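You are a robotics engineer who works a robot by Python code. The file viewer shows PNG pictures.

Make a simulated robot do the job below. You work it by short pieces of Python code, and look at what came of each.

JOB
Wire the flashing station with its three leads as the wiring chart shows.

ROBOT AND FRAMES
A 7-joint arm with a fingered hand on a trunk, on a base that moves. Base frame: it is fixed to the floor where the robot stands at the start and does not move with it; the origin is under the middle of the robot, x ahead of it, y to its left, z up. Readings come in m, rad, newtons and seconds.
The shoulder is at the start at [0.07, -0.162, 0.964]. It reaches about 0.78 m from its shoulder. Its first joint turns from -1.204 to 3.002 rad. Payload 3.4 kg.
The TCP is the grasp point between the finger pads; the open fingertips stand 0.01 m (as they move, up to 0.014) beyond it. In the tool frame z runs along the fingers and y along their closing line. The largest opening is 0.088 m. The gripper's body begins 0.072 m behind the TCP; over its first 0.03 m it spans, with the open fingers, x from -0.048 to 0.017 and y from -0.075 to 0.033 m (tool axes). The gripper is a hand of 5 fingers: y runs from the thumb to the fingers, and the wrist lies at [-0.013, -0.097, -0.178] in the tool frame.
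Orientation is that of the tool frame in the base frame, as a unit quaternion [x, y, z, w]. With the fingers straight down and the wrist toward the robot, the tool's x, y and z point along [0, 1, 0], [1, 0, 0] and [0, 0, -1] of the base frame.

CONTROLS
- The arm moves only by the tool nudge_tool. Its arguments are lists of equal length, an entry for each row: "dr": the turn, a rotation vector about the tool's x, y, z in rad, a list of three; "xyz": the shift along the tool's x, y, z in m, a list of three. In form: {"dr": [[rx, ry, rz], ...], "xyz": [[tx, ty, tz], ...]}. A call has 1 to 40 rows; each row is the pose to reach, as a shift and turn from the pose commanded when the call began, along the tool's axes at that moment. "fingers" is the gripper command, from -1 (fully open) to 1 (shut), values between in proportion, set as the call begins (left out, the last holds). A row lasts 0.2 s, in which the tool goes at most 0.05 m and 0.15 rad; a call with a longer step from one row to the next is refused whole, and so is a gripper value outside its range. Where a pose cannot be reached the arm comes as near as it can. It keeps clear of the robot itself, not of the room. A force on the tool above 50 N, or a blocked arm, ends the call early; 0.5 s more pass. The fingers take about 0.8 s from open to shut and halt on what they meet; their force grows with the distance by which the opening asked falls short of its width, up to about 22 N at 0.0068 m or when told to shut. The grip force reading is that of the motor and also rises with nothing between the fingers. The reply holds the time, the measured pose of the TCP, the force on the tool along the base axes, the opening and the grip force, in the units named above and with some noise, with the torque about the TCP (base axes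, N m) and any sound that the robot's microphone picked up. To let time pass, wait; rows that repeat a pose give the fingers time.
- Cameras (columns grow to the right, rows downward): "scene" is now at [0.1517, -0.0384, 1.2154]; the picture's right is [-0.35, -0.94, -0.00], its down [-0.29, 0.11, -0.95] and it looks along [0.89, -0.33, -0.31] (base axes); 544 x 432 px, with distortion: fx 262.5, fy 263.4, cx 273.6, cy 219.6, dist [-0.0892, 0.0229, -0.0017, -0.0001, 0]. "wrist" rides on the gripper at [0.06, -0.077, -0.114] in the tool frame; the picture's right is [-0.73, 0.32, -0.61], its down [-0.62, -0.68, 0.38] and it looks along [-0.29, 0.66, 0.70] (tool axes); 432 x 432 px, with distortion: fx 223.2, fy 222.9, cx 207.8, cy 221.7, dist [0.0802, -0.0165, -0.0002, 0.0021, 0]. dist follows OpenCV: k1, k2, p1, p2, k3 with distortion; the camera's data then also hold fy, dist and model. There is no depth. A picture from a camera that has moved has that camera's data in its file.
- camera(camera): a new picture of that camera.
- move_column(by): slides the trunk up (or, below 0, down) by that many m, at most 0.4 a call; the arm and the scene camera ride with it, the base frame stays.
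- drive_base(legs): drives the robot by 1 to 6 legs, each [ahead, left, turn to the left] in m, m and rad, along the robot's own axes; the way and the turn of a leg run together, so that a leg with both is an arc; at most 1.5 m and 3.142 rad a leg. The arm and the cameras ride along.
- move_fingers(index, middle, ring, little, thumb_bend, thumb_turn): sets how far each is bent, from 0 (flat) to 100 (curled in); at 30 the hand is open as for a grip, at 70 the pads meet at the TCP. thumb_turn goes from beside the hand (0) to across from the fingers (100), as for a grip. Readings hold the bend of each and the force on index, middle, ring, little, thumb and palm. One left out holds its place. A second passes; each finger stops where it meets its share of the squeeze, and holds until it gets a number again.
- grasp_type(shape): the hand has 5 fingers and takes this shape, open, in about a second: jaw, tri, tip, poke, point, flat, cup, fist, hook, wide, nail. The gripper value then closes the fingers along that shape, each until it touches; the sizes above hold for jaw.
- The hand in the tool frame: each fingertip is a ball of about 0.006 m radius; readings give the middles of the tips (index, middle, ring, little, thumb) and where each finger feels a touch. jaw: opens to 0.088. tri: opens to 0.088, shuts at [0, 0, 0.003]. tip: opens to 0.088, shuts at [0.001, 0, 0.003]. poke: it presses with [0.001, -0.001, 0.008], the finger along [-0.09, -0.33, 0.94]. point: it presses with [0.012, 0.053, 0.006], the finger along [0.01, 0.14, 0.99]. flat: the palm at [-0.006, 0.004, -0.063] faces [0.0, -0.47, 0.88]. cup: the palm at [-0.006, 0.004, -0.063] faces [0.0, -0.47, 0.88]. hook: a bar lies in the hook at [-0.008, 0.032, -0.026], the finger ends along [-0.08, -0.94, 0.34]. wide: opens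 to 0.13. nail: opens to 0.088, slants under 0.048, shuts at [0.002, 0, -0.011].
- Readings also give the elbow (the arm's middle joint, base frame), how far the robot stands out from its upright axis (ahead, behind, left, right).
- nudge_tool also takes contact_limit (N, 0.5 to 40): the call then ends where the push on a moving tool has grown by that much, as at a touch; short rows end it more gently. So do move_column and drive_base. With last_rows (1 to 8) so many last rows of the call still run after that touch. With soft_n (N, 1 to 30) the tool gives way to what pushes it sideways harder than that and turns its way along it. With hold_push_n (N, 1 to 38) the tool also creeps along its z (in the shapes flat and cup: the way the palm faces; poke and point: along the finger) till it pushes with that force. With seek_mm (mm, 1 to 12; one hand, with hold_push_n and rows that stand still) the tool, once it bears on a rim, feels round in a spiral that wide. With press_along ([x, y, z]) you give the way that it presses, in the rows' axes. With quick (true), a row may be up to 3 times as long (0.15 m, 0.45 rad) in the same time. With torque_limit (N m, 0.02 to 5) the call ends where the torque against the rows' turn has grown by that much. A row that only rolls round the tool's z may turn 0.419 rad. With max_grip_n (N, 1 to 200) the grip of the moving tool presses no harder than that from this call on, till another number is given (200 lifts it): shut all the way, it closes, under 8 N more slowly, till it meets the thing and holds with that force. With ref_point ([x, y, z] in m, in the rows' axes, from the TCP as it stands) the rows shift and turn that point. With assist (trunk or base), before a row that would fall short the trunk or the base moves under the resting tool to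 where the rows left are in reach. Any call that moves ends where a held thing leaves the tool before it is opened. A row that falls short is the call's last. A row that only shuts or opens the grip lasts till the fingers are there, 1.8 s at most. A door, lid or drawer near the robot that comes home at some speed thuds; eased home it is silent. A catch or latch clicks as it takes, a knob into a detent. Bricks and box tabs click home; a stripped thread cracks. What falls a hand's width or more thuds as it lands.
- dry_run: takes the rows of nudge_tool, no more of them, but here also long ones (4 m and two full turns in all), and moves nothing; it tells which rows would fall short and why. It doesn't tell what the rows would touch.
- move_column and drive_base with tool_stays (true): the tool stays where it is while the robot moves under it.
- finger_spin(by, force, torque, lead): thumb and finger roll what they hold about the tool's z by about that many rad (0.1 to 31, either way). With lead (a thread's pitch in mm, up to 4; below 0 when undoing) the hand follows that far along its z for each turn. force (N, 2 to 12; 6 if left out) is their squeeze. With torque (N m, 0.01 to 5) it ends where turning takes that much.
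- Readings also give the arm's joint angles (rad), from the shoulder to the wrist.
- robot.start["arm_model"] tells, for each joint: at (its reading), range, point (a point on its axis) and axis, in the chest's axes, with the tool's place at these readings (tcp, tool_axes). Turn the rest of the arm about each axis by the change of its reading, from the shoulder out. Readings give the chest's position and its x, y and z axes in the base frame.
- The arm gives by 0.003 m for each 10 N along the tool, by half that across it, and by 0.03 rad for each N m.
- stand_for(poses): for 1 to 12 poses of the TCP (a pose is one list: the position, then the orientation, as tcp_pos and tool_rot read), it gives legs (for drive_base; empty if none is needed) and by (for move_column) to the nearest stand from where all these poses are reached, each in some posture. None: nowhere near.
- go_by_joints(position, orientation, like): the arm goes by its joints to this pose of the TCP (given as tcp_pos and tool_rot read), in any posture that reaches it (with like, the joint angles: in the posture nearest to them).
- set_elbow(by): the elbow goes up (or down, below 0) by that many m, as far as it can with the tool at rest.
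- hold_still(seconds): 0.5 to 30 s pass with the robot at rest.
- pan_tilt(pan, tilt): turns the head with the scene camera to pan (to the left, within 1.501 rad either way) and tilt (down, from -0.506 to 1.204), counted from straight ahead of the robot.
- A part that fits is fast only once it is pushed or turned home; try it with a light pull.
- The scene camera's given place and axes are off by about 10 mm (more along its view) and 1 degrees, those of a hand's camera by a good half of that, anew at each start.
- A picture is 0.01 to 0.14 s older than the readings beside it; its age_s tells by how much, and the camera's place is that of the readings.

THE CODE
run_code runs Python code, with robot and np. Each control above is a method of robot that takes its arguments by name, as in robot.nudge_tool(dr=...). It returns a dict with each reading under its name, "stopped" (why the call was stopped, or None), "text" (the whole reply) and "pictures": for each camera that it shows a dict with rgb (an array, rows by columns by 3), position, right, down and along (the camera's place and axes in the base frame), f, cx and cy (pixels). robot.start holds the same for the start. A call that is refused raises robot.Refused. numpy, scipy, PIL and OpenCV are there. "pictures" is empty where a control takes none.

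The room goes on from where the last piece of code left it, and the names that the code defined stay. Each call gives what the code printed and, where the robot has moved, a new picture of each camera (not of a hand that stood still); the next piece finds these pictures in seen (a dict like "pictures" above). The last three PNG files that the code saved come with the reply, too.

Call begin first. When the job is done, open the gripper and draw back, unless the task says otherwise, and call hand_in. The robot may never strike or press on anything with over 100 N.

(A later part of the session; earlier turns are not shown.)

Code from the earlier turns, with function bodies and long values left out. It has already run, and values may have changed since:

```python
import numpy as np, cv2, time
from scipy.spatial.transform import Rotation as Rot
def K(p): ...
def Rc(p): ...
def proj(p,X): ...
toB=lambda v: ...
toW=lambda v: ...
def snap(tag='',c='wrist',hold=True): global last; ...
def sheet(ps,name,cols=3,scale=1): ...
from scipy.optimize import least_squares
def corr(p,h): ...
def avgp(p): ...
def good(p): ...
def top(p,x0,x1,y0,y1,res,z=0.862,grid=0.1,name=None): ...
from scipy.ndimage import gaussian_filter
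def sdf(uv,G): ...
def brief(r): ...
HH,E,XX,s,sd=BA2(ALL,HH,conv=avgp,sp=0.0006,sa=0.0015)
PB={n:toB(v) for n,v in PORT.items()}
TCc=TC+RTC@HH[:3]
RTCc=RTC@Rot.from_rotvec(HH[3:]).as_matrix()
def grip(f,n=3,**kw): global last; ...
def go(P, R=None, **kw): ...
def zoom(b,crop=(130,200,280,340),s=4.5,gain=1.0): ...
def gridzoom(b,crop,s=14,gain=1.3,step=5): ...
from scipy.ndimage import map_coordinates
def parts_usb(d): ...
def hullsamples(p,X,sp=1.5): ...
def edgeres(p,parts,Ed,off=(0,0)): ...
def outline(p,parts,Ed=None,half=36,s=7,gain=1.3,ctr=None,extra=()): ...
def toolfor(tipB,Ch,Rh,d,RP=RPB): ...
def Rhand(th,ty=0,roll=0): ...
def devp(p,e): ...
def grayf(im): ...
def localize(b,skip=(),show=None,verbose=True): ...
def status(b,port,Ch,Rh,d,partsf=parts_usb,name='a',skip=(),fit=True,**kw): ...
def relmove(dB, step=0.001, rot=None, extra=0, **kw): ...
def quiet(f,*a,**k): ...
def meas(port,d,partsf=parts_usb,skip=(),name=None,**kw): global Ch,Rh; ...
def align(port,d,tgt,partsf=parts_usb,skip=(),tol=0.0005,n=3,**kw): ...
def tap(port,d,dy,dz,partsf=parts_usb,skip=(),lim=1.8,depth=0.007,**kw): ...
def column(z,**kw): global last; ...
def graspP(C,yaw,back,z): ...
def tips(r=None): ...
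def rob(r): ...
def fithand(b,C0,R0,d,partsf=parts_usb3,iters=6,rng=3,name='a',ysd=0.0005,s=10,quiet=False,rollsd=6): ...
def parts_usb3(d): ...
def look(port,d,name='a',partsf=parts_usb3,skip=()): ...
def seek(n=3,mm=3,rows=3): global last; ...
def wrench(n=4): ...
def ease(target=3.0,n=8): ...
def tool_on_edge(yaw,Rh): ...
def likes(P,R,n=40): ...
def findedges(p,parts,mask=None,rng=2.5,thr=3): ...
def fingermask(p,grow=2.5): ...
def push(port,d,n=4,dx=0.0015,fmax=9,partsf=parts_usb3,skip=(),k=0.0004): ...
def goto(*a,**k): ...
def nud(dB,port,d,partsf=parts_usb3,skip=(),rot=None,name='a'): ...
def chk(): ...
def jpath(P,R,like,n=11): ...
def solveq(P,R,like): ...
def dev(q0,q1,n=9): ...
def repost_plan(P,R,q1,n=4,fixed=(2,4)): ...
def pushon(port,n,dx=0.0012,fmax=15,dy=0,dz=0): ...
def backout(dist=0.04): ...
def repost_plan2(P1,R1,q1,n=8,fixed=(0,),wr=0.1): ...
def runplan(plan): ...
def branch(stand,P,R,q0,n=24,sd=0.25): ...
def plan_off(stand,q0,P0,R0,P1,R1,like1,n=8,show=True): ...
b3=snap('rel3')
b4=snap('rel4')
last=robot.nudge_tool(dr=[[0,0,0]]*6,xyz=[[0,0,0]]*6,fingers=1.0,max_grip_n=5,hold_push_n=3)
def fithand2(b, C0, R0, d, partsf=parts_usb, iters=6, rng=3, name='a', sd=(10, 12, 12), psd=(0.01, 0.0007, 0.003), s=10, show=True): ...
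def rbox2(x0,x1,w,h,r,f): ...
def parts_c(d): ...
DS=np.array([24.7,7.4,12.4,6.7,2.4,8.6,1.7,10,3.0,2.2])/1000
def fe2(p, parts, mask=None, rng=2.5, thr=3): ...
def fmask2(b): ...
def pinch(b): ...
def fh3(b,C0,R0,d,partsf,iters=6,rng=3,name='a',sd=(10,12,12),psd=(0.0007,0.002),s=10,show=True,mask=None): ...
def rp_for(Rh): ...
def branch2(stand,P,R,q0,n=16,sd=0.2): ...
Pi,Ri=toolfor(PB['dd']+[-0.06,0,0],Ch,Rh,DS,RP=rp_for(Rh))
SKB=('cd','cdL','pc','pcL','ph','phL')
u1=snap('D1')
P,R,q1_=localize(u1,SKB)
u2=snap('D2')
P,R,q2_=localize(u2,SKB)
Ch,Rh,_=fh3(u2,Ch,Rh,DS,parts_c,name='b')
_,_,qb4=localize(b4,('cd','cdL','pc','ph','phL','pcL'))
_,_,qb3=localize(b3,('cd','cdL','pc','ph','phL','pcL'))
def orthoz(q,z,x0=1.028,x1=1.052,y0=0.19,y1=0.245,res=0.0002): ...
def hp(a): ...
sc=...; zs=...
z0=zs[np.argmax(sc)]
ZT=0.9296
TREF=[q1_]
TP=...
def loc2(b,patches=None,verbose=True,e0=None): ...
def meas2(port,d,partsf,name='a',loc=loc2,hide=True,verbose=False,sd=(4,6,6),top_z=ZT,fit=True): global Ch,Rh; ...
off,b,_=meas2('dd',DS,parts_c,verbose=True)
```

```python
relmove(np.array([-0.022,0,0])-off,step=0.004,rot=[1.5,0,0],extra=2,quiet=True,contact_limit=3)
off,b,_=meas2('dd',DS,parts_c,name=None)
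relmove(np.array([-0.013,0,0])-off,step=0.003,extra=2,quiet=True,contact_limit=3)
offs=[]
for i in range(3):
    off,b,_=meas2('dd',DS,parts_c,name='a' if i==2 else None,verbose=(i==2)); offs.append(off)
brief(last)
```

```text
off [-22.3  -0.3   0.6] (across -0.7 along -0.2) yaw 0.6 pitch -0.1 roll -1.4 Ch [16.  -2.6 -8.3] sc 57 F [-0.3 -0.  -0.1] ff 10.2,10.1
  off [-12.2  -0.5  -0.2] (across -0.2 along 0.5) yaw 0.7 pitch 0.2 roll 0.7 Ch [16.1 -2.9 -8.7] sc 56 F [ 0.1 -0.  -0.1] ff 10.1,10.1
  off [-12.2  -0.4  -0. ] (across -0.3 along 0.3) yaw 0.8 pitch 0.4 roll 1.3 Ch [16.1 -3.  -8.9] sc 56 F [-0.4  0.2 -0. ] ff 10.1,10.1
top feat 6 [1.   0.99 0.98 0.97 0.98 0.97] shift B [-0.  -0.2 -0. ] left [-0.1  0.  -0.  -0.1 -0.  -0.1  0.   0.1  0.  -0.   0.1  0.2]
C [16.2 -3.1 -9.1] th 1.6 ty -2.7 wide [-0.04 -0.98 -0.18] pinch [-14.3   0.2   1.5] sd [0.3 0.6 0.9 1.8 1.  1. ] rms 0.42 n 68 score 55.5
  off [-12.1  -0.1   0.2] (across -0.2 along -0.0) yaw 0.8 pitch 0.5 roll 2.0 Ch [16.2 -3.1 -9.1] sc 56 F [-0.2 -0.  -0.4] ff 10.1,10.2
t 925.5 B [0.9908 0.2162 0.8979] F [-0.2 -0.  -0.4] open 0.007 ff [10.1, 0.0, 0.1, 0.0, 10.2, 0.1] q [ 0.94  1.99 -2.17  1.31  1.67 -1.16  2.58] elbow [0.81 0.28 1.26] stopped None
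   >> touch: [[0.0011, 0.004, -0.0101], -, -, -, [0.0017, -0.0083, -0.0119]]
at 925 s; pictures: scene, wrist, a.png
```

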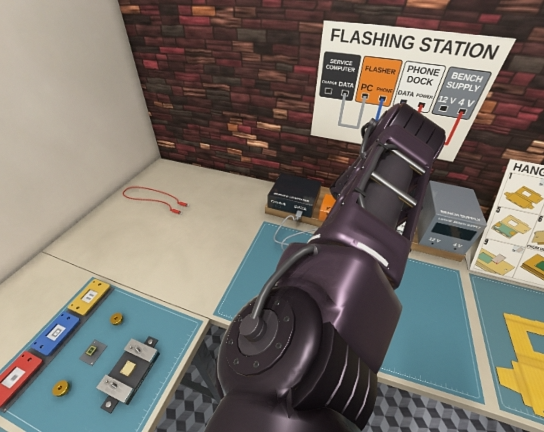

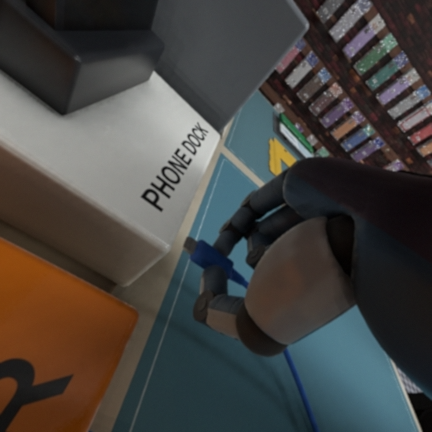

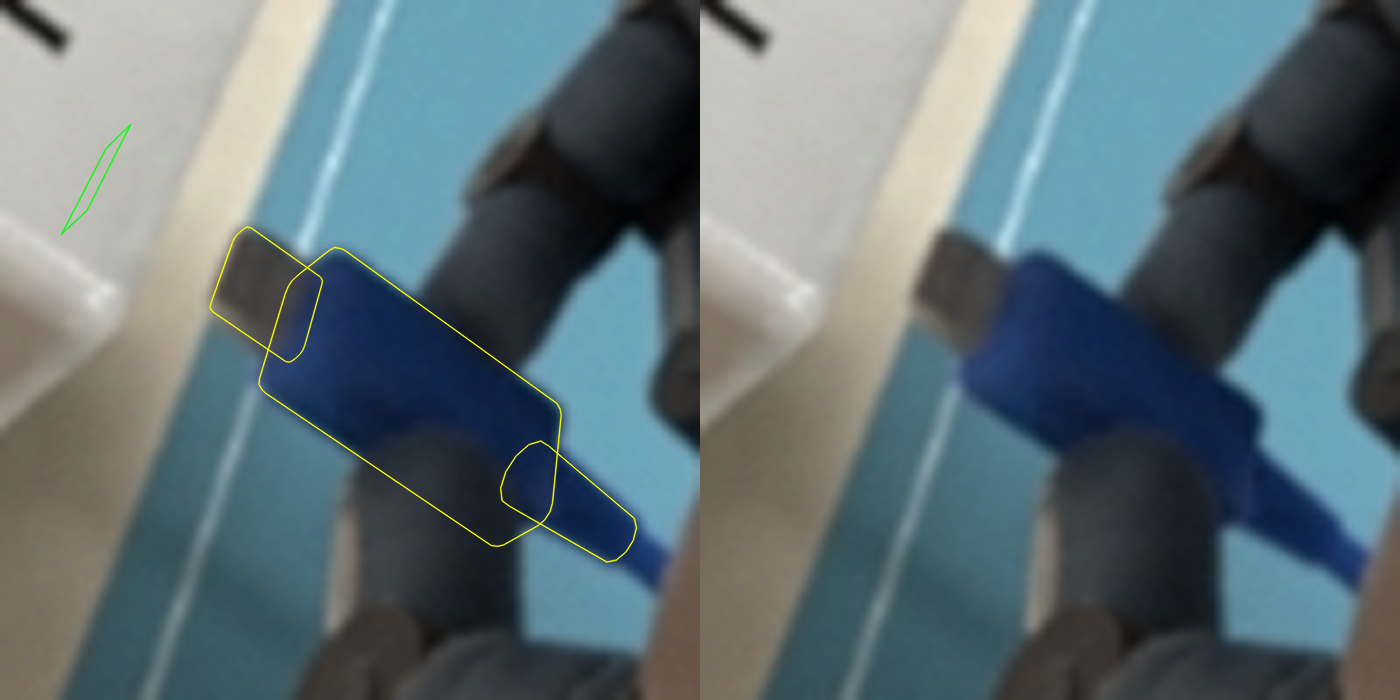

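```python
Ch=np.array([0.0161,-0.00285,-0.00865]); Rh=Rhand(2.0,-2.5,80.5); ChD,RhD=Ch.copy(),Rh.copy()
def align2(port,d,partsf,tgt,tol=0.0005,n=4,**kw):
    for k in range(n):
        off,b,_=meas2(port,d,partsf,**kw); e=np.array(tgt)-off
        if max(abs(e[1]),abs(e[2]))<tol and abs(e[0])<0.0012: return off,True
        if np.abs(e).max()>0.012: raise RuntimeError('far')
        if k<n-1: relmove(e*(0.9 if k==0 else 0.6),step=0.003,extra=1,quiet=True)
    return off,False
off,ok=align2('dd',DS,parts_c,[-0.003,0,0],fit=False,name=None,n=6)
if ok:
    relmove([0.007,0,0],step=0.0007,contact_limit=2.5)
    off,b,_=meas2('dd',DS,parts_c,fit=False,name=None)
    off,b,_=meas2('dd',DS,parts_c,verbose=True)
```

```text
off [-12.2  -0.5  -0.2] (across -0.2 along 0.5) yaw 0.6 pitch 0.1 roll 1.0 Ch [16.1 -2.8 -8.6] sc 0 F [ 0.5 -0.1 -0.4] ff 10.1,10.0
  off [-3.8  0.   0.7] (across -0.5 along -0.5) yaw 0.6 pitch 0.1 roll 0.9 Ch [16.1 -2.8 -8.6] sc 0 F [ 0.2  0.1 -0.4] ff 10.0,10.1
  off [-3.3 -0.5  0.6] (across -0.7 along -0.1) yaw 0.6 pitch 0.2 roll 1.0 Ch [16.1 -2.8 -8.6] sc 0 F [ 0.1  0.3 -0. ] ff 9.5,9.7
  off [-3.4  0.3 -0.5] (across 0.5 along 0.1) yaw 0.6 pitch 0.1 roll 1.0 Ch [16.1 -2.8 -8.6] sc 0 F [ 0.1 -0.3 -0.2] ff 9.6,9.7
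t 931.0 B [1.0006 0.218  0.897 ] F [0.2 1.  0. ] open 0.006 ff [10.6, 0.1, 0.0, 0.1, 12.0, 0.1] q [ 0.96  1.96 -2.19  1.25  1.7  -1.16  2.53] elbow [0.81 0.29 1.26] stopped stopped in row 4: the force on the tool changed by as much as was asked; the commanded pose now lies on the row's line, as far along as the tool got
   >> touch: [[0.003, 0.0032, -0.0087], -, -, -, [0.0043, -0.0092, -0.0103]]
   >> stopped in row 4: the force on the tool changed by as much as was asked; the commanded pose now lies on the row's line, as far along as the tool got
  off [-1.8  0.1 -0.3] (across 0.3 along 0.1) yaw 0.6 pitch 0.1 roll 0.9 Ch [16.1 -2.8 -8.6] sc 0 F [-1.   0.3 -0.3] ff 10.4,10.4
top feat 6 [0.98 0.97 0.96 0.94 0.98 0.97] shift B [ 0.4 -1.   0.2] left [ 0.2  0.   0.  -0.  -0.1 -0.1 -0.1 -0.1 -0.   0.2  0.   0. ]
C [ 14.5  -2.9 -10.4] th -14.2 ty -7.7 wide [-0.19 -0.96 -0.22] pinch [-9.  -0.2  2.2] sd [0.6 0.8 1.  2.5 1.3 1. ] rms 0.41 n 34 score 26.4
  off [-4.4  1.1  3.5] (across -1.7 along -3.2) yaw 8.5 pitch 15.1 roll 3.8 Ch [ 14.5  -2.9 -10.4] sc 26 F [-1.3 -0.6  0.3] ff 9.9,10.2
at 932 s; pictures: scene, wrist, a.png
```

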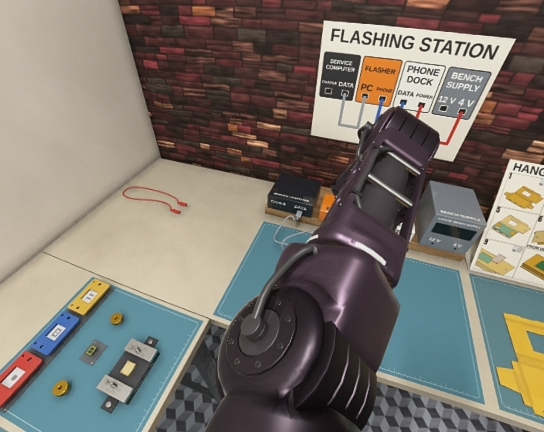

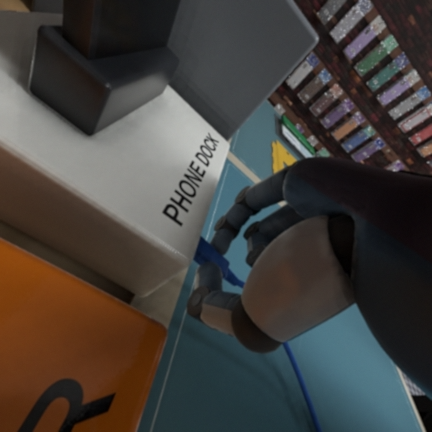

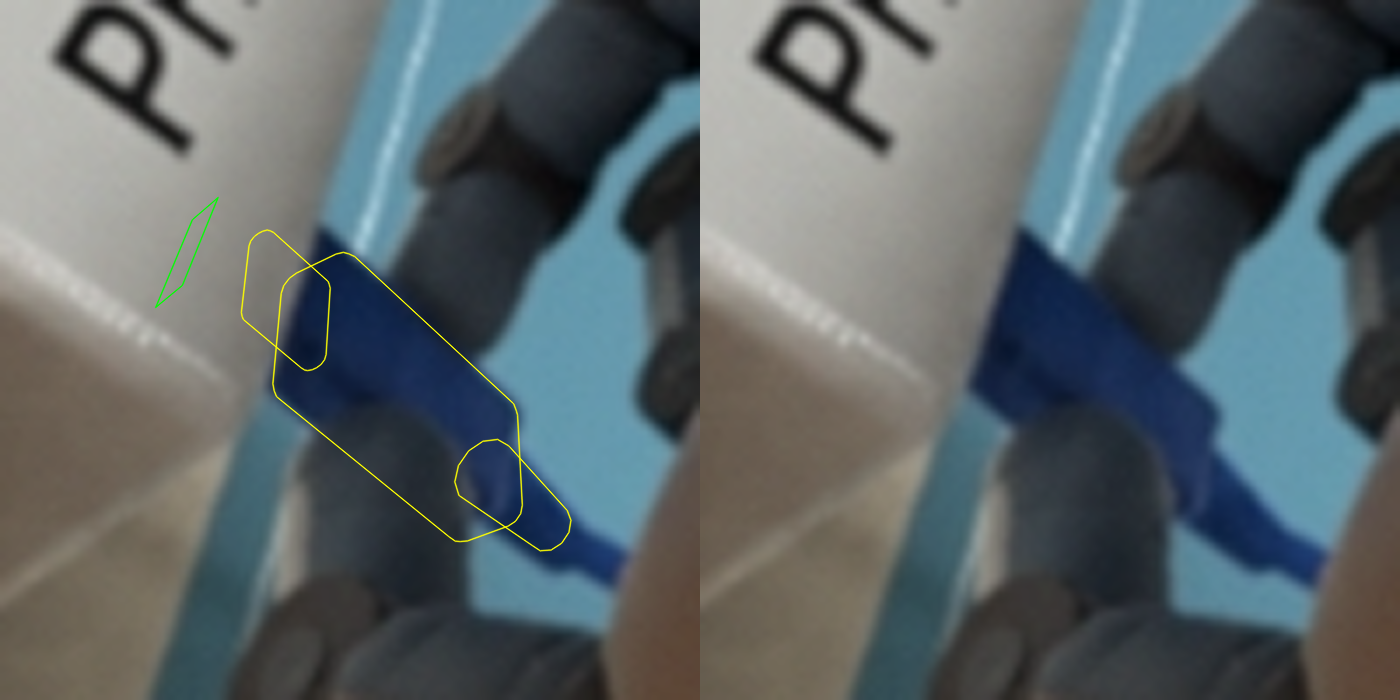

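```python
def hidemask(q,port,top_z=ZT):
    mk=np.zeros((432,432),np.uint8); c=PB[port]; o=toB(q['position'])
    box=[[x,c[1]+a*0.02,z] for x in (c[0]-0.0004,c[0]+0.01) for a in (1,-1) for z in (c[2]-0.004,top_z)] if o[0]>c[0] else [c+[x,a*0.012,b_*0.005] for x in (0.0,0.014) for a in (1,-1) for b_ in (1,-1)]
    cv2.fillPoly(mk,[cv2.convexHull(proj(q,toW(box)).round().astype(np.int32))],1); return cv2.dilate(mk,np.ones((3,3),np.uint8))
def meas3(port,d,partsf,name='a',loc=loc2,top_z=ZT,sd=(4,6,6),b=None,along=None,wide=1):
    global Ch,Rh
    if b is None: b=snap('ins')
    P,R,q=loc(b,verbose=False); mk=hidemask(q,port,top_z); outs=[]; mid=pinch(b)
    seeds=[(Ch,Rh),(ChD,RhD)]+[(mid+Rs[:,0]*al+[0,0,0.0015],Rs) for al in (0.012,0.0145) for Rs in [RhD]+([RhD@Rot.from_rotvec(np.radians(v)).as_matrix() for v in ([0,7,0],[0,-7,0],[0,0,7],[0,0,-7])] if wide else [])]
    for C0,R0 in seeds:
        try: outs.append(fh3(b,C0,R0,d,partsf,name=None,show=False,sd=sd,mask=mk,rng=3,iters=5))
        except Exception as ex: pass
    Ch,Rh,sc=max(outs,key=lambda o:o[2])
    tip=toB(P+R@(Ch+Rh[:,0]*d[3])); RP=toB((R@Rh).T).T; a=RP[:,0]; off=tip-PB[port]
    print(f"  off {np.round(off*1000,1)} yaw {np.degrees(np.arctan2(a[1],a[0])):.1f} pitch {np.degrees(np.arcsin(a[2])):.1f} roll {np.degrees(np.arctan(RP[2,2]/RP[1,2])):.1f} Ch {np.round(Ch*1000,1)} pinch {np.round(Rh.T@(mid-Ch)*1000,1)} sc {sc:.0f} F {np.round(toB(b['r']['mean force']),1)} ff {b['r']['finger forces'][0]},{b['r']['finger forces'][4]}")
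    if name:
        hw,hh={'dd':(0.0048,0.0018),'dp':(0.003,0.003),'v4':(0.003,0.003)}.get(port,(0.0068,0.003))
        pr=toW([PB[port]+[0,a*hw,b_*hh] for a,b_ in((1,1),(1,-1),(-1,-1),(-1,1))]); parts=[P+(Ch+X@Rh.T)@R.T for X in partsf(d)]
        ctr=P+R@(Ch-Rh[:,0]*0.006)
        sheet([outline(q,parts,None,half=50,s=7,extra=[pr],ctr=ctr),outline(q,[],None,half=50,s=7,ctr=ctr)],name,2)
    return off,b
Ch,Rh=ChD.copy(),RhD.copy()
off,b=meas3('dd',DS,parts_c); print(last['fingertips'][0],last['fingertips'][4],last['touch'])
```

```text
off [ 0.3 -3.9 -0.4] yaw -9.6 pitch -0.2 roll 5.3 Ch [18.9 -0.5 -8. ] pinch [-14.2  -1.7   0.1] sc 38 F [-1.1 -0.1 -0.7] ff 10.2,10.5
[0.0054, 0.0078, -0.0104] [0.0048, -0.0115, -0.0105] [[0.0049, 0.0038, -0.0102], None, None, None, [0.0047, -0.0083, -0.0111]]
at 933 s; pictures: scene, wrist, a.png
```

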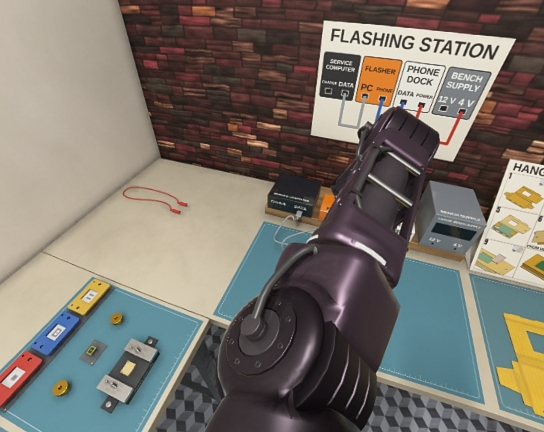

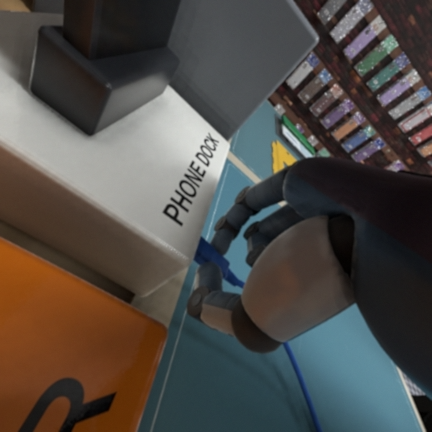

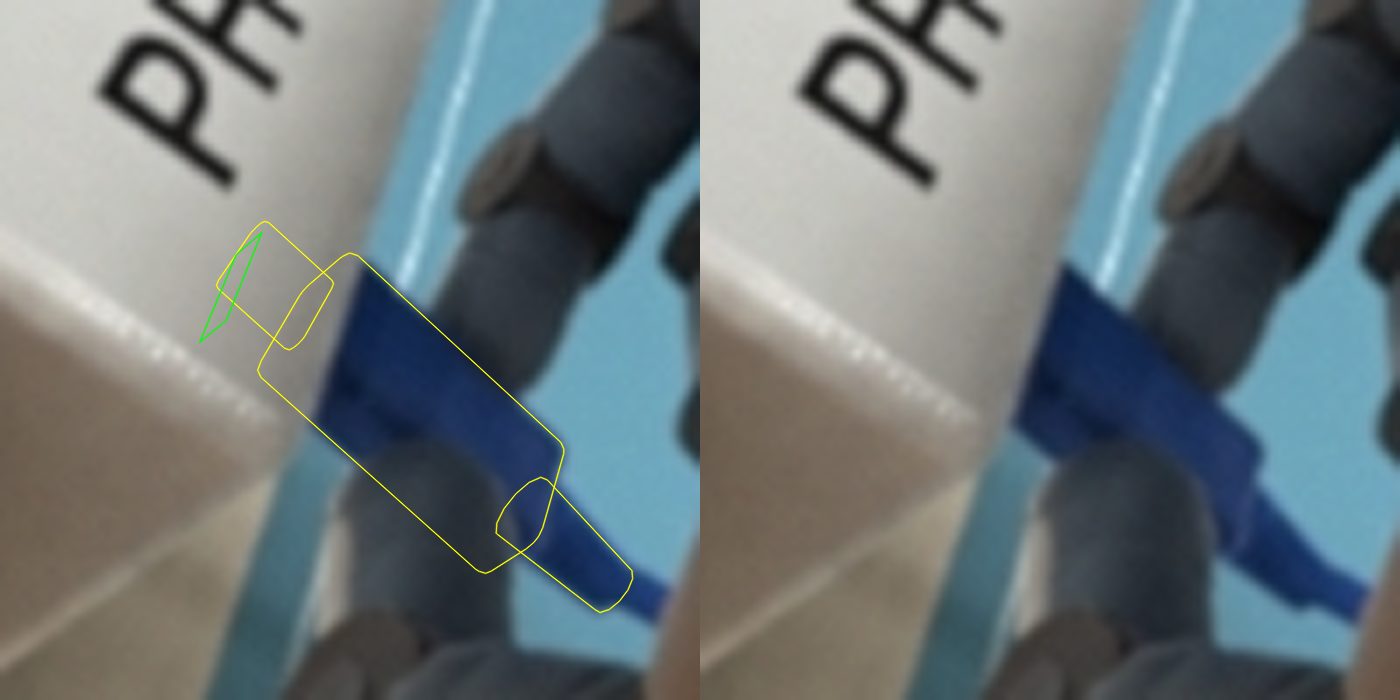

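```python
relmove([-0.012,0,0],step=0.002,extra=2,quiet=True)
for i in range(3):
    off,b=meas3('dd',DS,parts_c,name='a' if i==2 else None,sd=(6,8,8)); print(last['fingertips'][0],last['fingertips'][4],last['opening'])
```

```text
off [-12.3  -0.1   0.8] yaw -3.4 pitch 3.4 roll 4.9 Ch [18.4 -2.1 -9.3] pinch [-13.5  -1.6   0.2] sc 54 F [ 0.1  0.1 -0.1] ff 10.1,10.7
[0.0051, 0.0066, -0.0108] [0.0048, -0.0115, -0.0105] 0.0058
  off [-12.4  -0.1   0.6] yaw -3.0 pitch 3.8 roll 4.4 Ch [18.3 -2.  -9.1] pinch [-13.1  -1.6   0. ] sc 53 F [-0.   0.1 -0.5] ff 10.0,10.7
[0.0051, 0.0066, -0.0108] [0.0048, -0.0115, -0.0105] 0.0058
  off [-12.2   0.1   0.9] yaw -3.2 pitch 3.6 roll 5.2 Ch [18.4 -2.2 -9.5] pinch [-13.4  -1.2   0.1] sc 54 F [ 0.3 -0.   0.2] ff 10.1,10.7
[0.0051, 0.0066, -0.0108] [0.0048, -0.0115, -0.0105] 0.0058
at 936 s; pictures: scene, wrist, a.png
```

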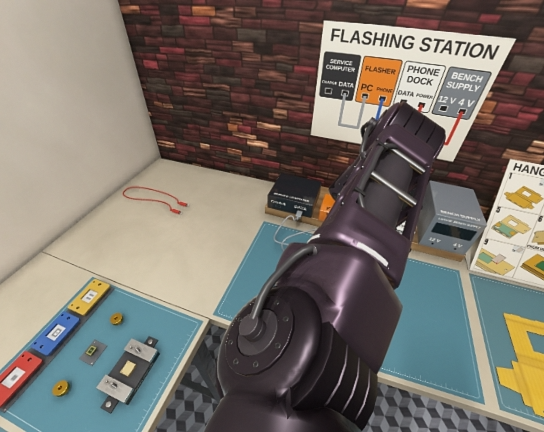

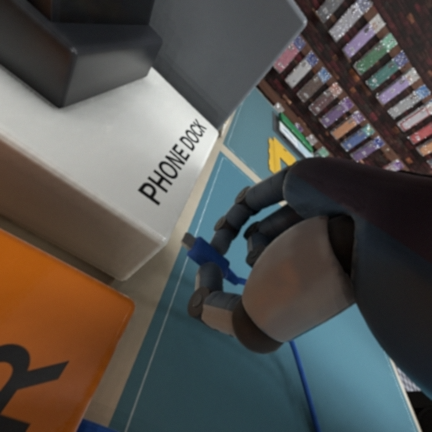

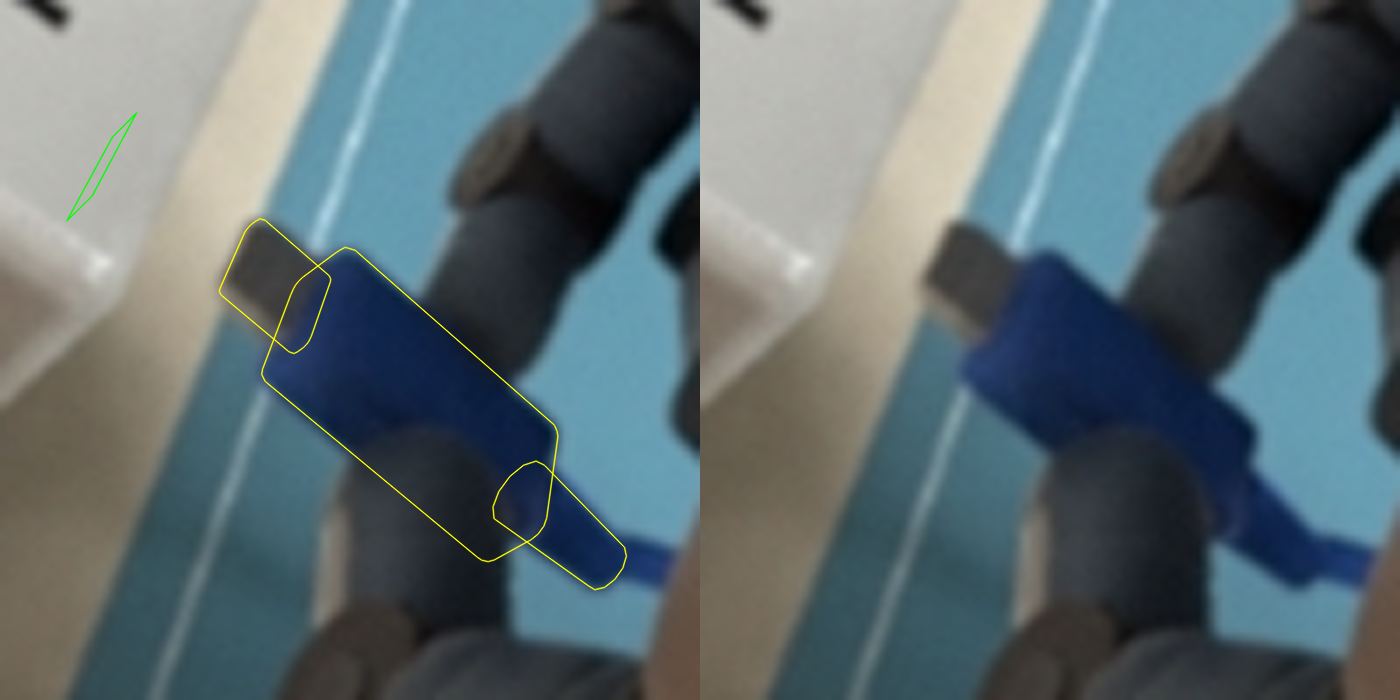

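```python
def square(port,d,dist,RPf=None,step=0.002):
    P_,R_=toolfor(PB[port]+[-dist,0,0],Ch,Rh,d,RP=(RPf or rp_for)(Rh))
    go(P_,R_,step=step,astep=0.02,extra=2,quiet=True)
def avgmeas(port,d,partsf,n=2,**kw):
    global Ch,Rh,ChD,RhD
    Cs=[];Rs=[];offs=[]
    for i in range(n):
        off,b=meas3(port,d,partsf,name='a' if i==n-1 else None,wide=0,**kw); Cs.append(Ch);Rs.append(Rh);offs.append(off)
    Ch=np.mean(Cs,0); Rh=Rot.from_matrix(Rs).mean().as_matrix(); ChD,RhD=Ch.copy(),Rh.copy()
    return np.mean(offs,0)
ChD,RhD=Ch.copy(),Rh.copy()
square('dd',DS,0.0135)
off=avgmeas('dd',DS,parts_c,3,sd=(6,8,8)); print(last['fingertips'][0],last['fingertips'][4],last['opening'])
```

```text
off [-12.1   2.2  -1.5] yaw 10.6 pitch -2.2 roll -4.3 Ch [17.4 -4.1 -8.2] pinch [-12.6  -2.3   0.5] sc 53 F [ 0.  -0.  -0.2] ff 11.0,11.7
  off [-12.1   2.3  -1.5] yaw 10.7 pitch -2.1 roll -4.0 Ch [17.4 -4.2 -8.3] pinch [-12.5  -2.4   0.5] sc 53 F [0.2 0.3 0.1] ff 11.0,11.6
  off [-12.1   2.3  -1.5] yaw 10.6 pitch -2.3 roll -4.2 Ch [17.4 -4.1 -8.2] pinch [-12.5  -2.4   0.5] sc 53 F [-0.3  0.2 -0.6] ff 11.0,11.7
[0.0056, 0.0065, -0.0105] [0.0031, -0.012, -0.0115] 0.0062
at 939 s; pictures: scene, wrist, a.png
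```

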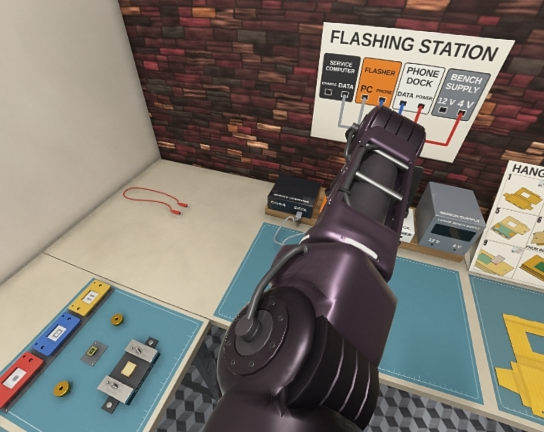

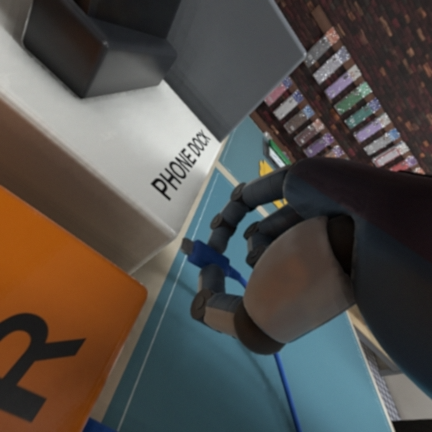

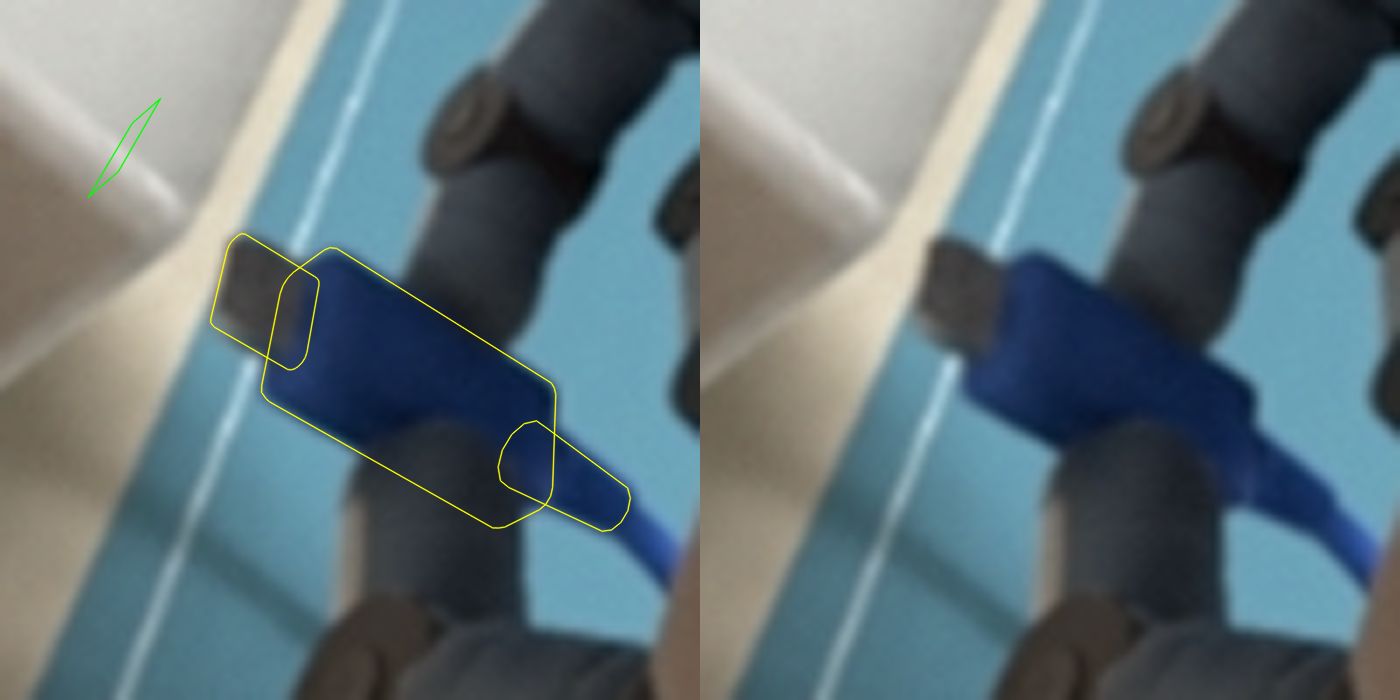

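```python
relmove([-0.002,0,0],step=0.002,extra=1,quiet=True)
grip(1.0,4,max_grip_n=8)
for i in range(4):
    robot.hold_still(seconds=1.5)
    off,b=meas3('dd',DS,parts_c,name='a' if i==3 else None,sd=(6,8,8)); print(last['fingertips'][0],last['fingertips'][4],last['opening'])
```

```text
t 940.9 B [0.9862 0.2158 0.8998] F [-0.1 -0.2 -0.2] open 0.0064 ff [7.4, 0.1, 0.0, 0.0, 8.2, 0.1] q [ 0.87  1.92 -2.17  1.29  1.7  -1.18  2.52] elbow [0.81 0.31 1.26] stopped None
   >> touch: [[0.0029, 0.0046, -0.0096], -, -, -, [0.0043, -0.0084, -0.0099]]
  off [-14.2  -1.9   0.9] yaw -2.8 pitch -0.3 roll -2.6 Ch [17.3 -1.4 -9.6] pinch [-14.   -0.8   0.1] sc 59 F [ 0.1 -0.2  0.3] ff 7.6,8.1
[0.0027, 0.0077, -0.0103] [0.0038, -0.0122, -0.011] 0.007
  off [-13.2  -0.6  -2.7] yaw 0.2 pitch -9.4 roll -3.8 Ch [18.5 -2.8 -7.3] pinch [-15.6  -1.5  -0.1] sc 57 F [-0.2  0.3 -0.2] ff 6.9,7.4
[0.0054, 0.0082, -0.0108] [0.0017, -0.013, -0.0127] 0.0074
  off [-13.   -1.6  -2.1] yaw -1.7 pitch -7.6 roll -4.5 Ch [18.6 -2.  -7.5] pinch [-15.   -1.7  -0.1] sc 60 F [-0.5 -0.   0.1] ff 7.1,7.6
[0.0054, 0.0082, -0.0108] [0.0026, -0.0129, -0.012] 0.0073
  off [-12.9  -1.3  -1.8] yaw -1.2 pitch -7.1 roll -3.8 Ch [18.7 -2.2 -7.8] pinch [-15.2  -1.6  -0.1] sc 59 F [ 0.3 -0.2 -0.2] ff 7.1,7.7
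[0.0054, 0.0082, -0.0108] [0.0026, -0.0129, -0.012] 0.0073
at 949 s; pictures: scene, wrist, a.png
```

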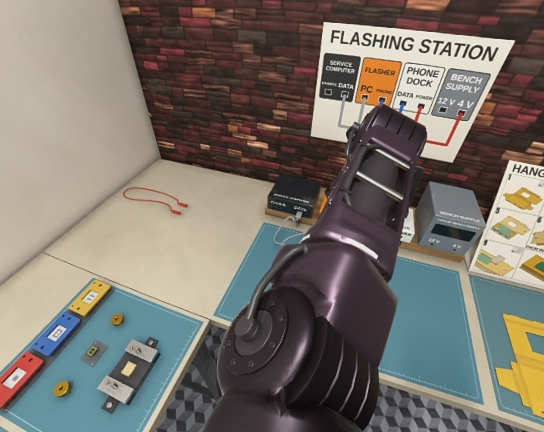

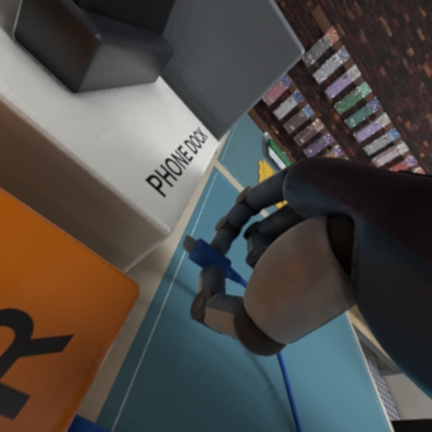

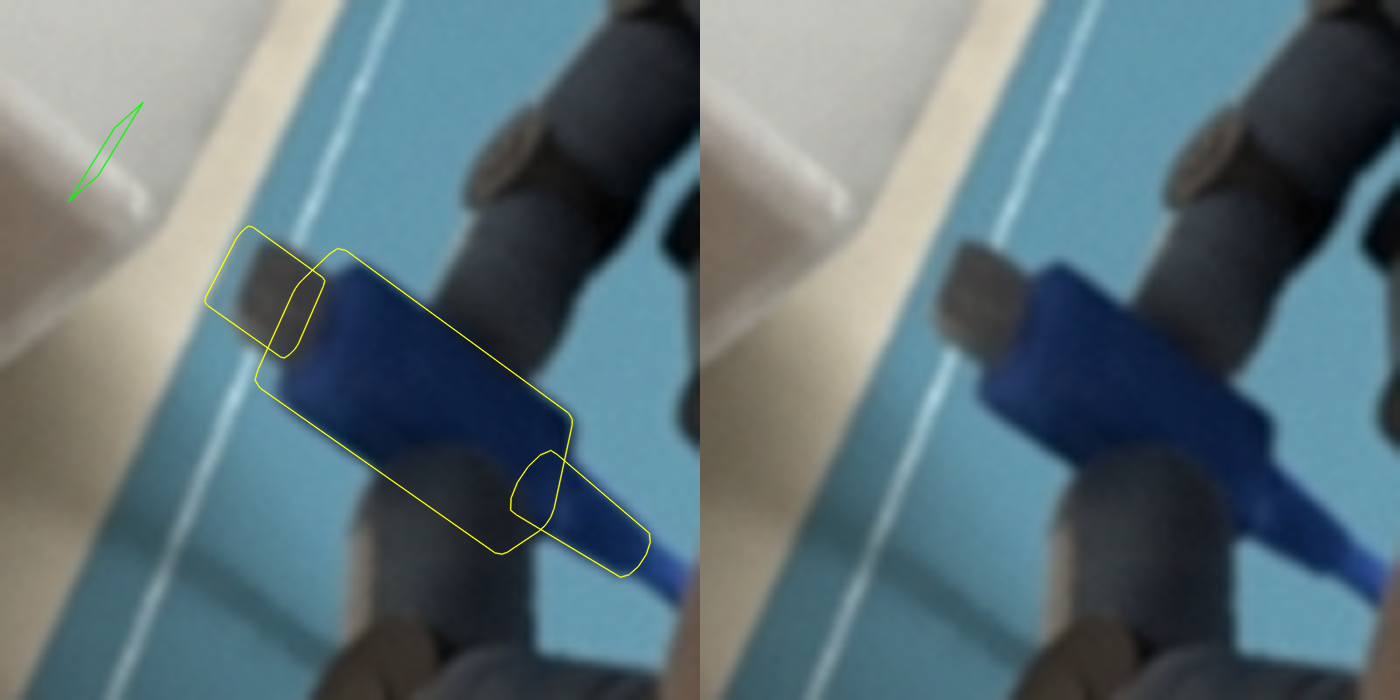

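```python
COL=[2]
def fe2(p,parts,mask=None,rng=2.5,thr=3):
    rgb=np.asarray(p['rgb']).astype(float); im=gaussian_filter(rgb,(0.5,0.5,0)); res=[]
    g_=np.sqrt(im+2)*14; ch=im[...,COL[0]]/(im.sum(2)+10)
    ts=np.arange(-rng-2,rng+2.01,0.25); H=[proj(p,X) for X in parts]
    for k,X in enumerate(parts):
        if k==1 and rng>2: continue
        S=hullsamples(p,X)
        if k==0: S=S[(sdf(H[1],S[:,5:7])>1.0)&(sdf(H[2],S[:,5:7])>1.5)]
        if k>0: S=S[sdf(H[0],S[:,5:7])>1.5]
        if mask is not None and len(S): S=S[mask[np.clip(S[:,6].round().astype(int),0,431),np.clip(S[:,5].round().astype(int),0,431)]==0]
        ctr=H[k].mean(0)
        for i,j,t,nx,ny,u,v in S:
            sg=np.sign(nx*(u-ctr[0])+ny*(v-ctr[1]))
            smp=lambda I:np.mean([map_coordinates(I,[v+ts*ny+o*nx,u+ts*nx-o*ny],order=1) for o in (-1,0,1)],0)
            pr=np.stack([smp(g_[...,c]) for c in range(3)],1); gr=np.linalg.norm(pr[6:]-pr[:-6],axis=1)/1.5; tt=ts[3:-3]
            if k!=1:
                pc=smp(ch); gc=-sg*(pc[6:]-pc[:-6])/1.5
                m=(gc*np.exp(-tt**2/(2*(1.5*rng)**2))*(np.abs(tt)<=rng+0.5)).argmax()
                if gc[m]<0.018: continue
                near=np.abs(tt-tt[m])<1.6; m2=(gr*near).argmax()
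                if gr[m2]>6: m=m2; G=gr; w=min(1,gr[m]/12)
                else: G=gc; w=0.6
            else:
                m=(gr*np.exp(-tt**2/(2*1.5**2))).argmax(); G=gr; w=0.7*min(1,gr[m]/12)
                if gr[m]<thr or abs(tt[m])>1.8: continue
            if m==0 or m==len(tt)-1: continue
            w_=np.clip(G-0.7*G[m],0,None)*(np.abs(tt-tt[m])<1.3); t0=(w_*tt).sum()/w_.sum()
            res.append((k,i,j,t,nx,ny,u+t0*nx,v+t0*ny,w))
    return np.array(res)
ChD,RhD=np.array([0.017,-0.0028,-0.0086]),Rhand(2.0,-2.5,80.5)
off,b=meas3('dd',DS,parts_c,sd=(6,8,8),b=b,name=None)
off,b=meas3('dd',DS,parts_c,sd=(6,8,8)); print(last['fingertips'][0],last['fingertips'][4],last['opening'])
```

```text
off [-14.5   0.7   0. ] yaw 6.1 pitch -1.0 roll -3.9 Ch [17.1 -3.1 -9.2] pinch [-13.2  -2.1   0.4] sc 54 F [ 0.3 -0.2 -0.2] ff 7.1,7.7
  off [-14.6   0.7   0. ] yaw 6.1 pitch -1.0 roll -3.8 Ch [17.1 -3.1 -9.2] pinch [-13.4  -2.3   0.4] sc 54 F [-0.2 -0.4 -0.7] ff 7.1,7.7
[0.0054, 0.0082, -0.0108] [0.0026, -0.0129, -0.012] 0.0073
at 949 s; pictures: scene, wrist, a.png
```

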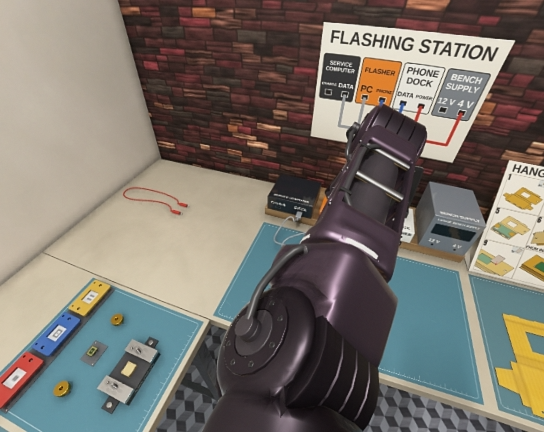

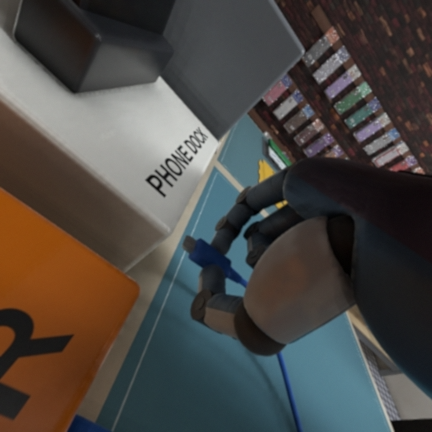

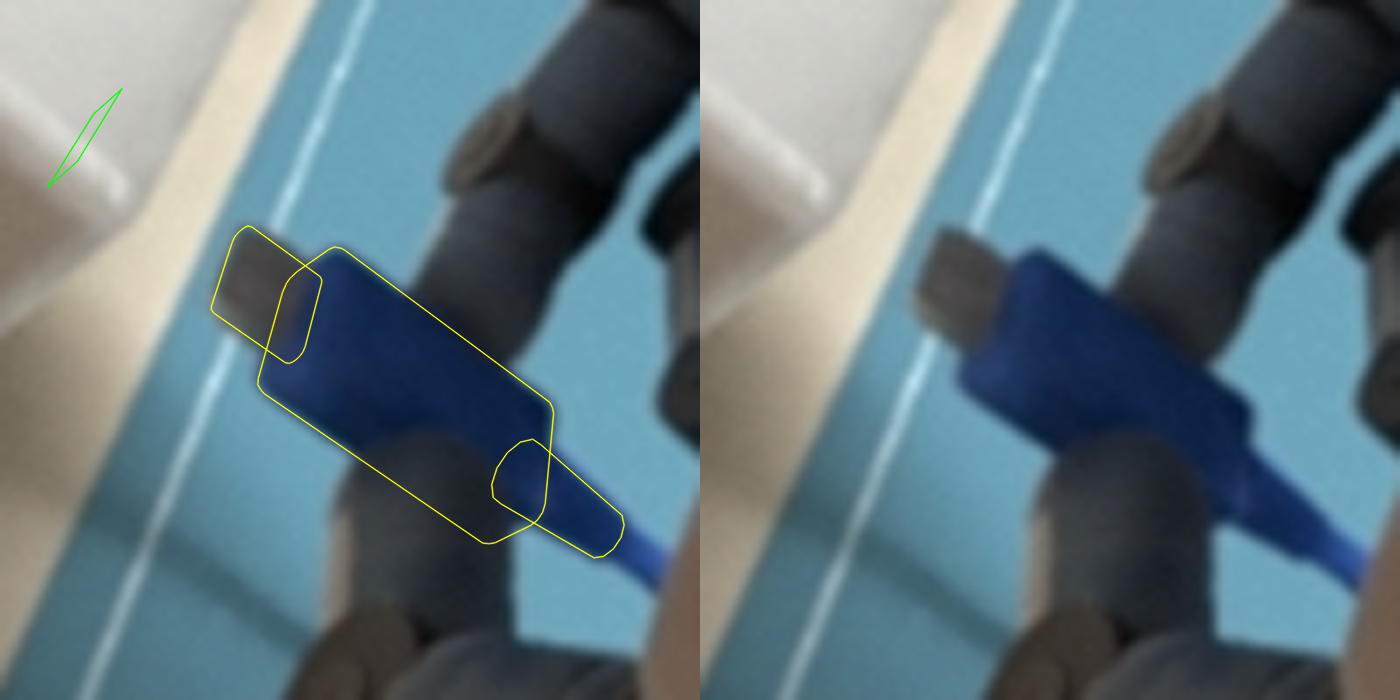

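```python
ChD,RhD=Ch.copy(),Rh.copy()
square('dd',DS,0.0135)
off=avgmeas('dd',DS,parts_c,2,sd=(6,8,8)); print(last['fingertips'][0],last['fingertips'][4],last['opening'])
bref=snap('ref',hold=False) if False else None
off,ok=align2('dd',DS,parts_c,[-0.003,0,0],fit=False,name=None,n=6); print(ok,last['fingertips'][0],last['fingertips'][4],last['opening'])
C_,R_=Ch.copy(),Rh.copy()
off,b=meas3('dd',DS,parts_c,sd=(3,3,3),wide=0)
```

```text
off [-12.2  -1.8   0.9] yaw -2.3 pitch 1.6 roll 0.1 Ch [17.8 -2.8 -9.8] pinch [-13.1  -1.9   0.2] sc 53 F [ 0.  -0.6 -0. ] ff 7.0,7.5
  off [-12.2  -1.9   0.8] yaw -2.4 pitch 1.5 roll 0.1 Ch [17.8 -2.7 -9.8] pinch [-13.2  -2.2   0.1] sc 53 F [ 0.4  0.1 -0.2] ff 7.0,7.6
[0.0054, 0.0082, -0.0108] [0.0047, -0.0128, -0.0122] 0.0073
  off [-12.2  -1.9   0.8] (across -1.9 along 0.8) yaw -2.3 pitch 1.5 roll 0.1 Ch [17.8 -2.8 -9.8] sc 0 F [-0.1  0.1 -0.1] ff 7.0,7.6
  off [-3.5  0.3  1.2] (across -0.6 along -1.1) yaw -2.3 pitch 1.5 roll 0.1 Ch [17.8 -2.8 -9.8] sc 0 F [-0.   0.1 -0.2] ff 7.1,7.6
  off [-3.3 -0.4 -0.4] (across 0.0 along 0.6) yaw -2.3 pitch 1.5 roll 0.1 Ch [17.8 -2.8 -9.8] sc 0 F [-0.2  0.1 -0.2] ff 7.1,7.7
True [0.0054, 0.0082, -0.0108] [0.0047, -0.0128, -0.0122] 0.0073
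  off [-2.9 -0.3 -0.1] yaw -2.7 pitch 1.1 roll 1.8 Ch [ 18.2  -3.1 -10.2] pinch [-13.4  -1.6   0.1] sc 33 F [-0.1 -0.4 -0.7] ff 7.0,7.6
at 956 s; pictures: scene, wrist, a.png
```

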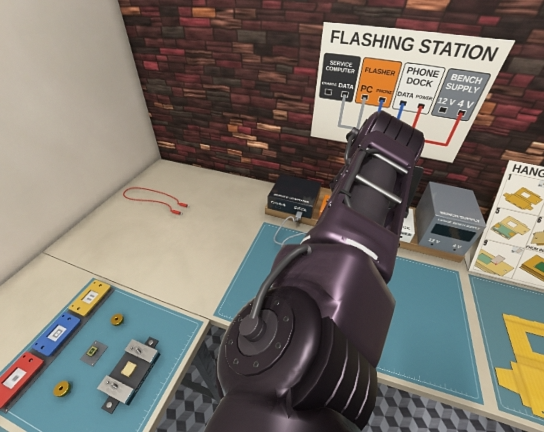

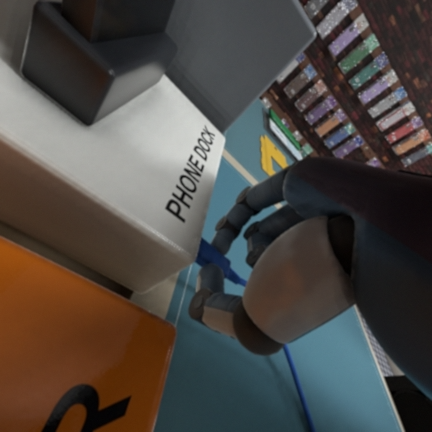

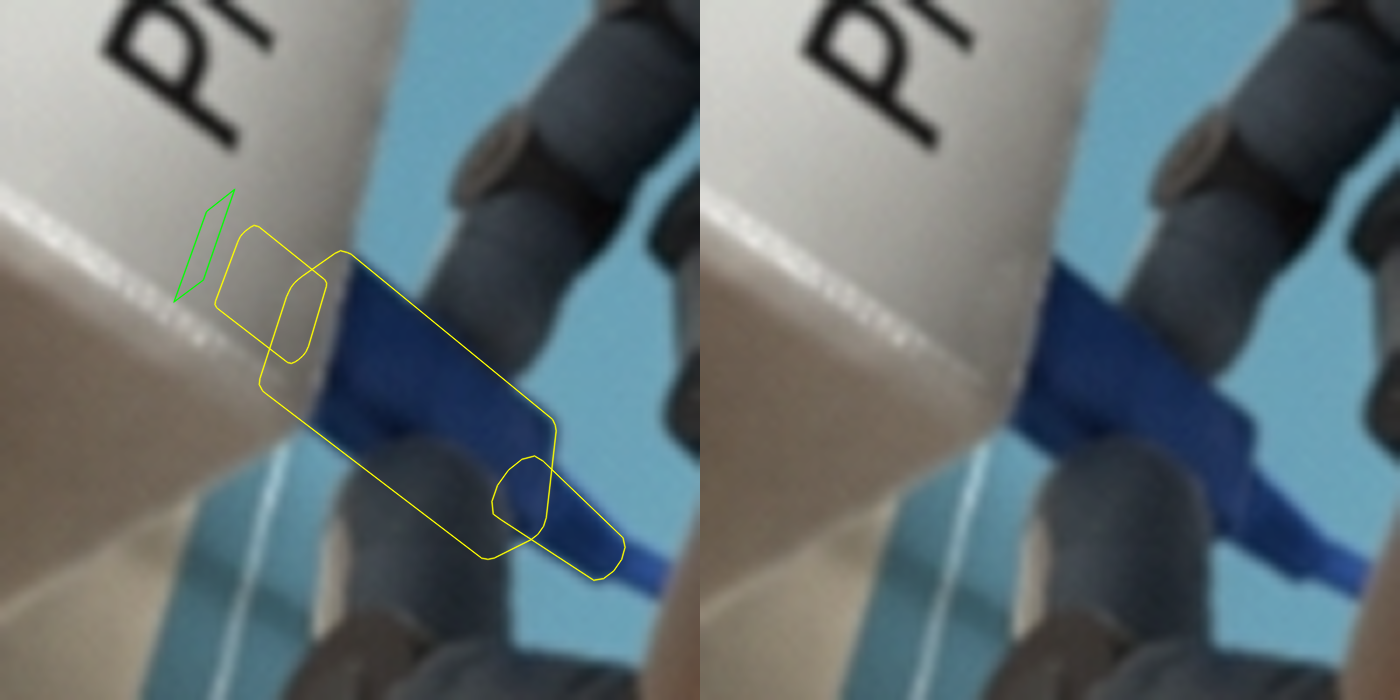

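```python
Ch,Rh=C_.copy(),R_.copy()
relmove([0.007,0.0003,0.0002],step=0.0007,contact_limit=2.0)
off,b=meas3('dd',DS,parts_c,sd=(3,4,4),wide=1); print(last['fingertips'][0],last['fingertips'][4],last['opening'])
```

```text
t 958.0 B [1.0003 0.2175 0.8972] F [-2.2  0.3 -0.2] open 0.0073 ff [7.3, 0.0, 0.1, 0.1, 7.8, 0.0] q [ 0.95  1.89 -2.24  1.13  1.84 -1.19  2.43] elbow [0.81 0.31 1.24] stopped stopped in row 8: the force on the tool changed by as much as was asked; the commanded pose now lies on the row's line, as far along as the tool got
   >> touch: [[0.005, 0.0045, -0.0108], -, -, -, [0.0039, -0.0076, -0.0111]]
   >> stopped in row 8: the force on the tool changed by as much as was asked; the commanded pose now lies on the row's line, as far along as the tool got
  off [-0.3 -2.4 -1.9] yaw -6.6 pitch -2.1 roll 1.5 Ch [17.8 -1.7 -8.6] pinch [-12.9  -2.2   0. ] sc 30 F [-1.8 -0.1 -0.3] ff 7.2,7.7
[0.0054, 0.0082, -0.0108] [0.0047, -0.0128, -0.0122] 0.0073
at 958 s; pictures: scene, wrist, a.png
```

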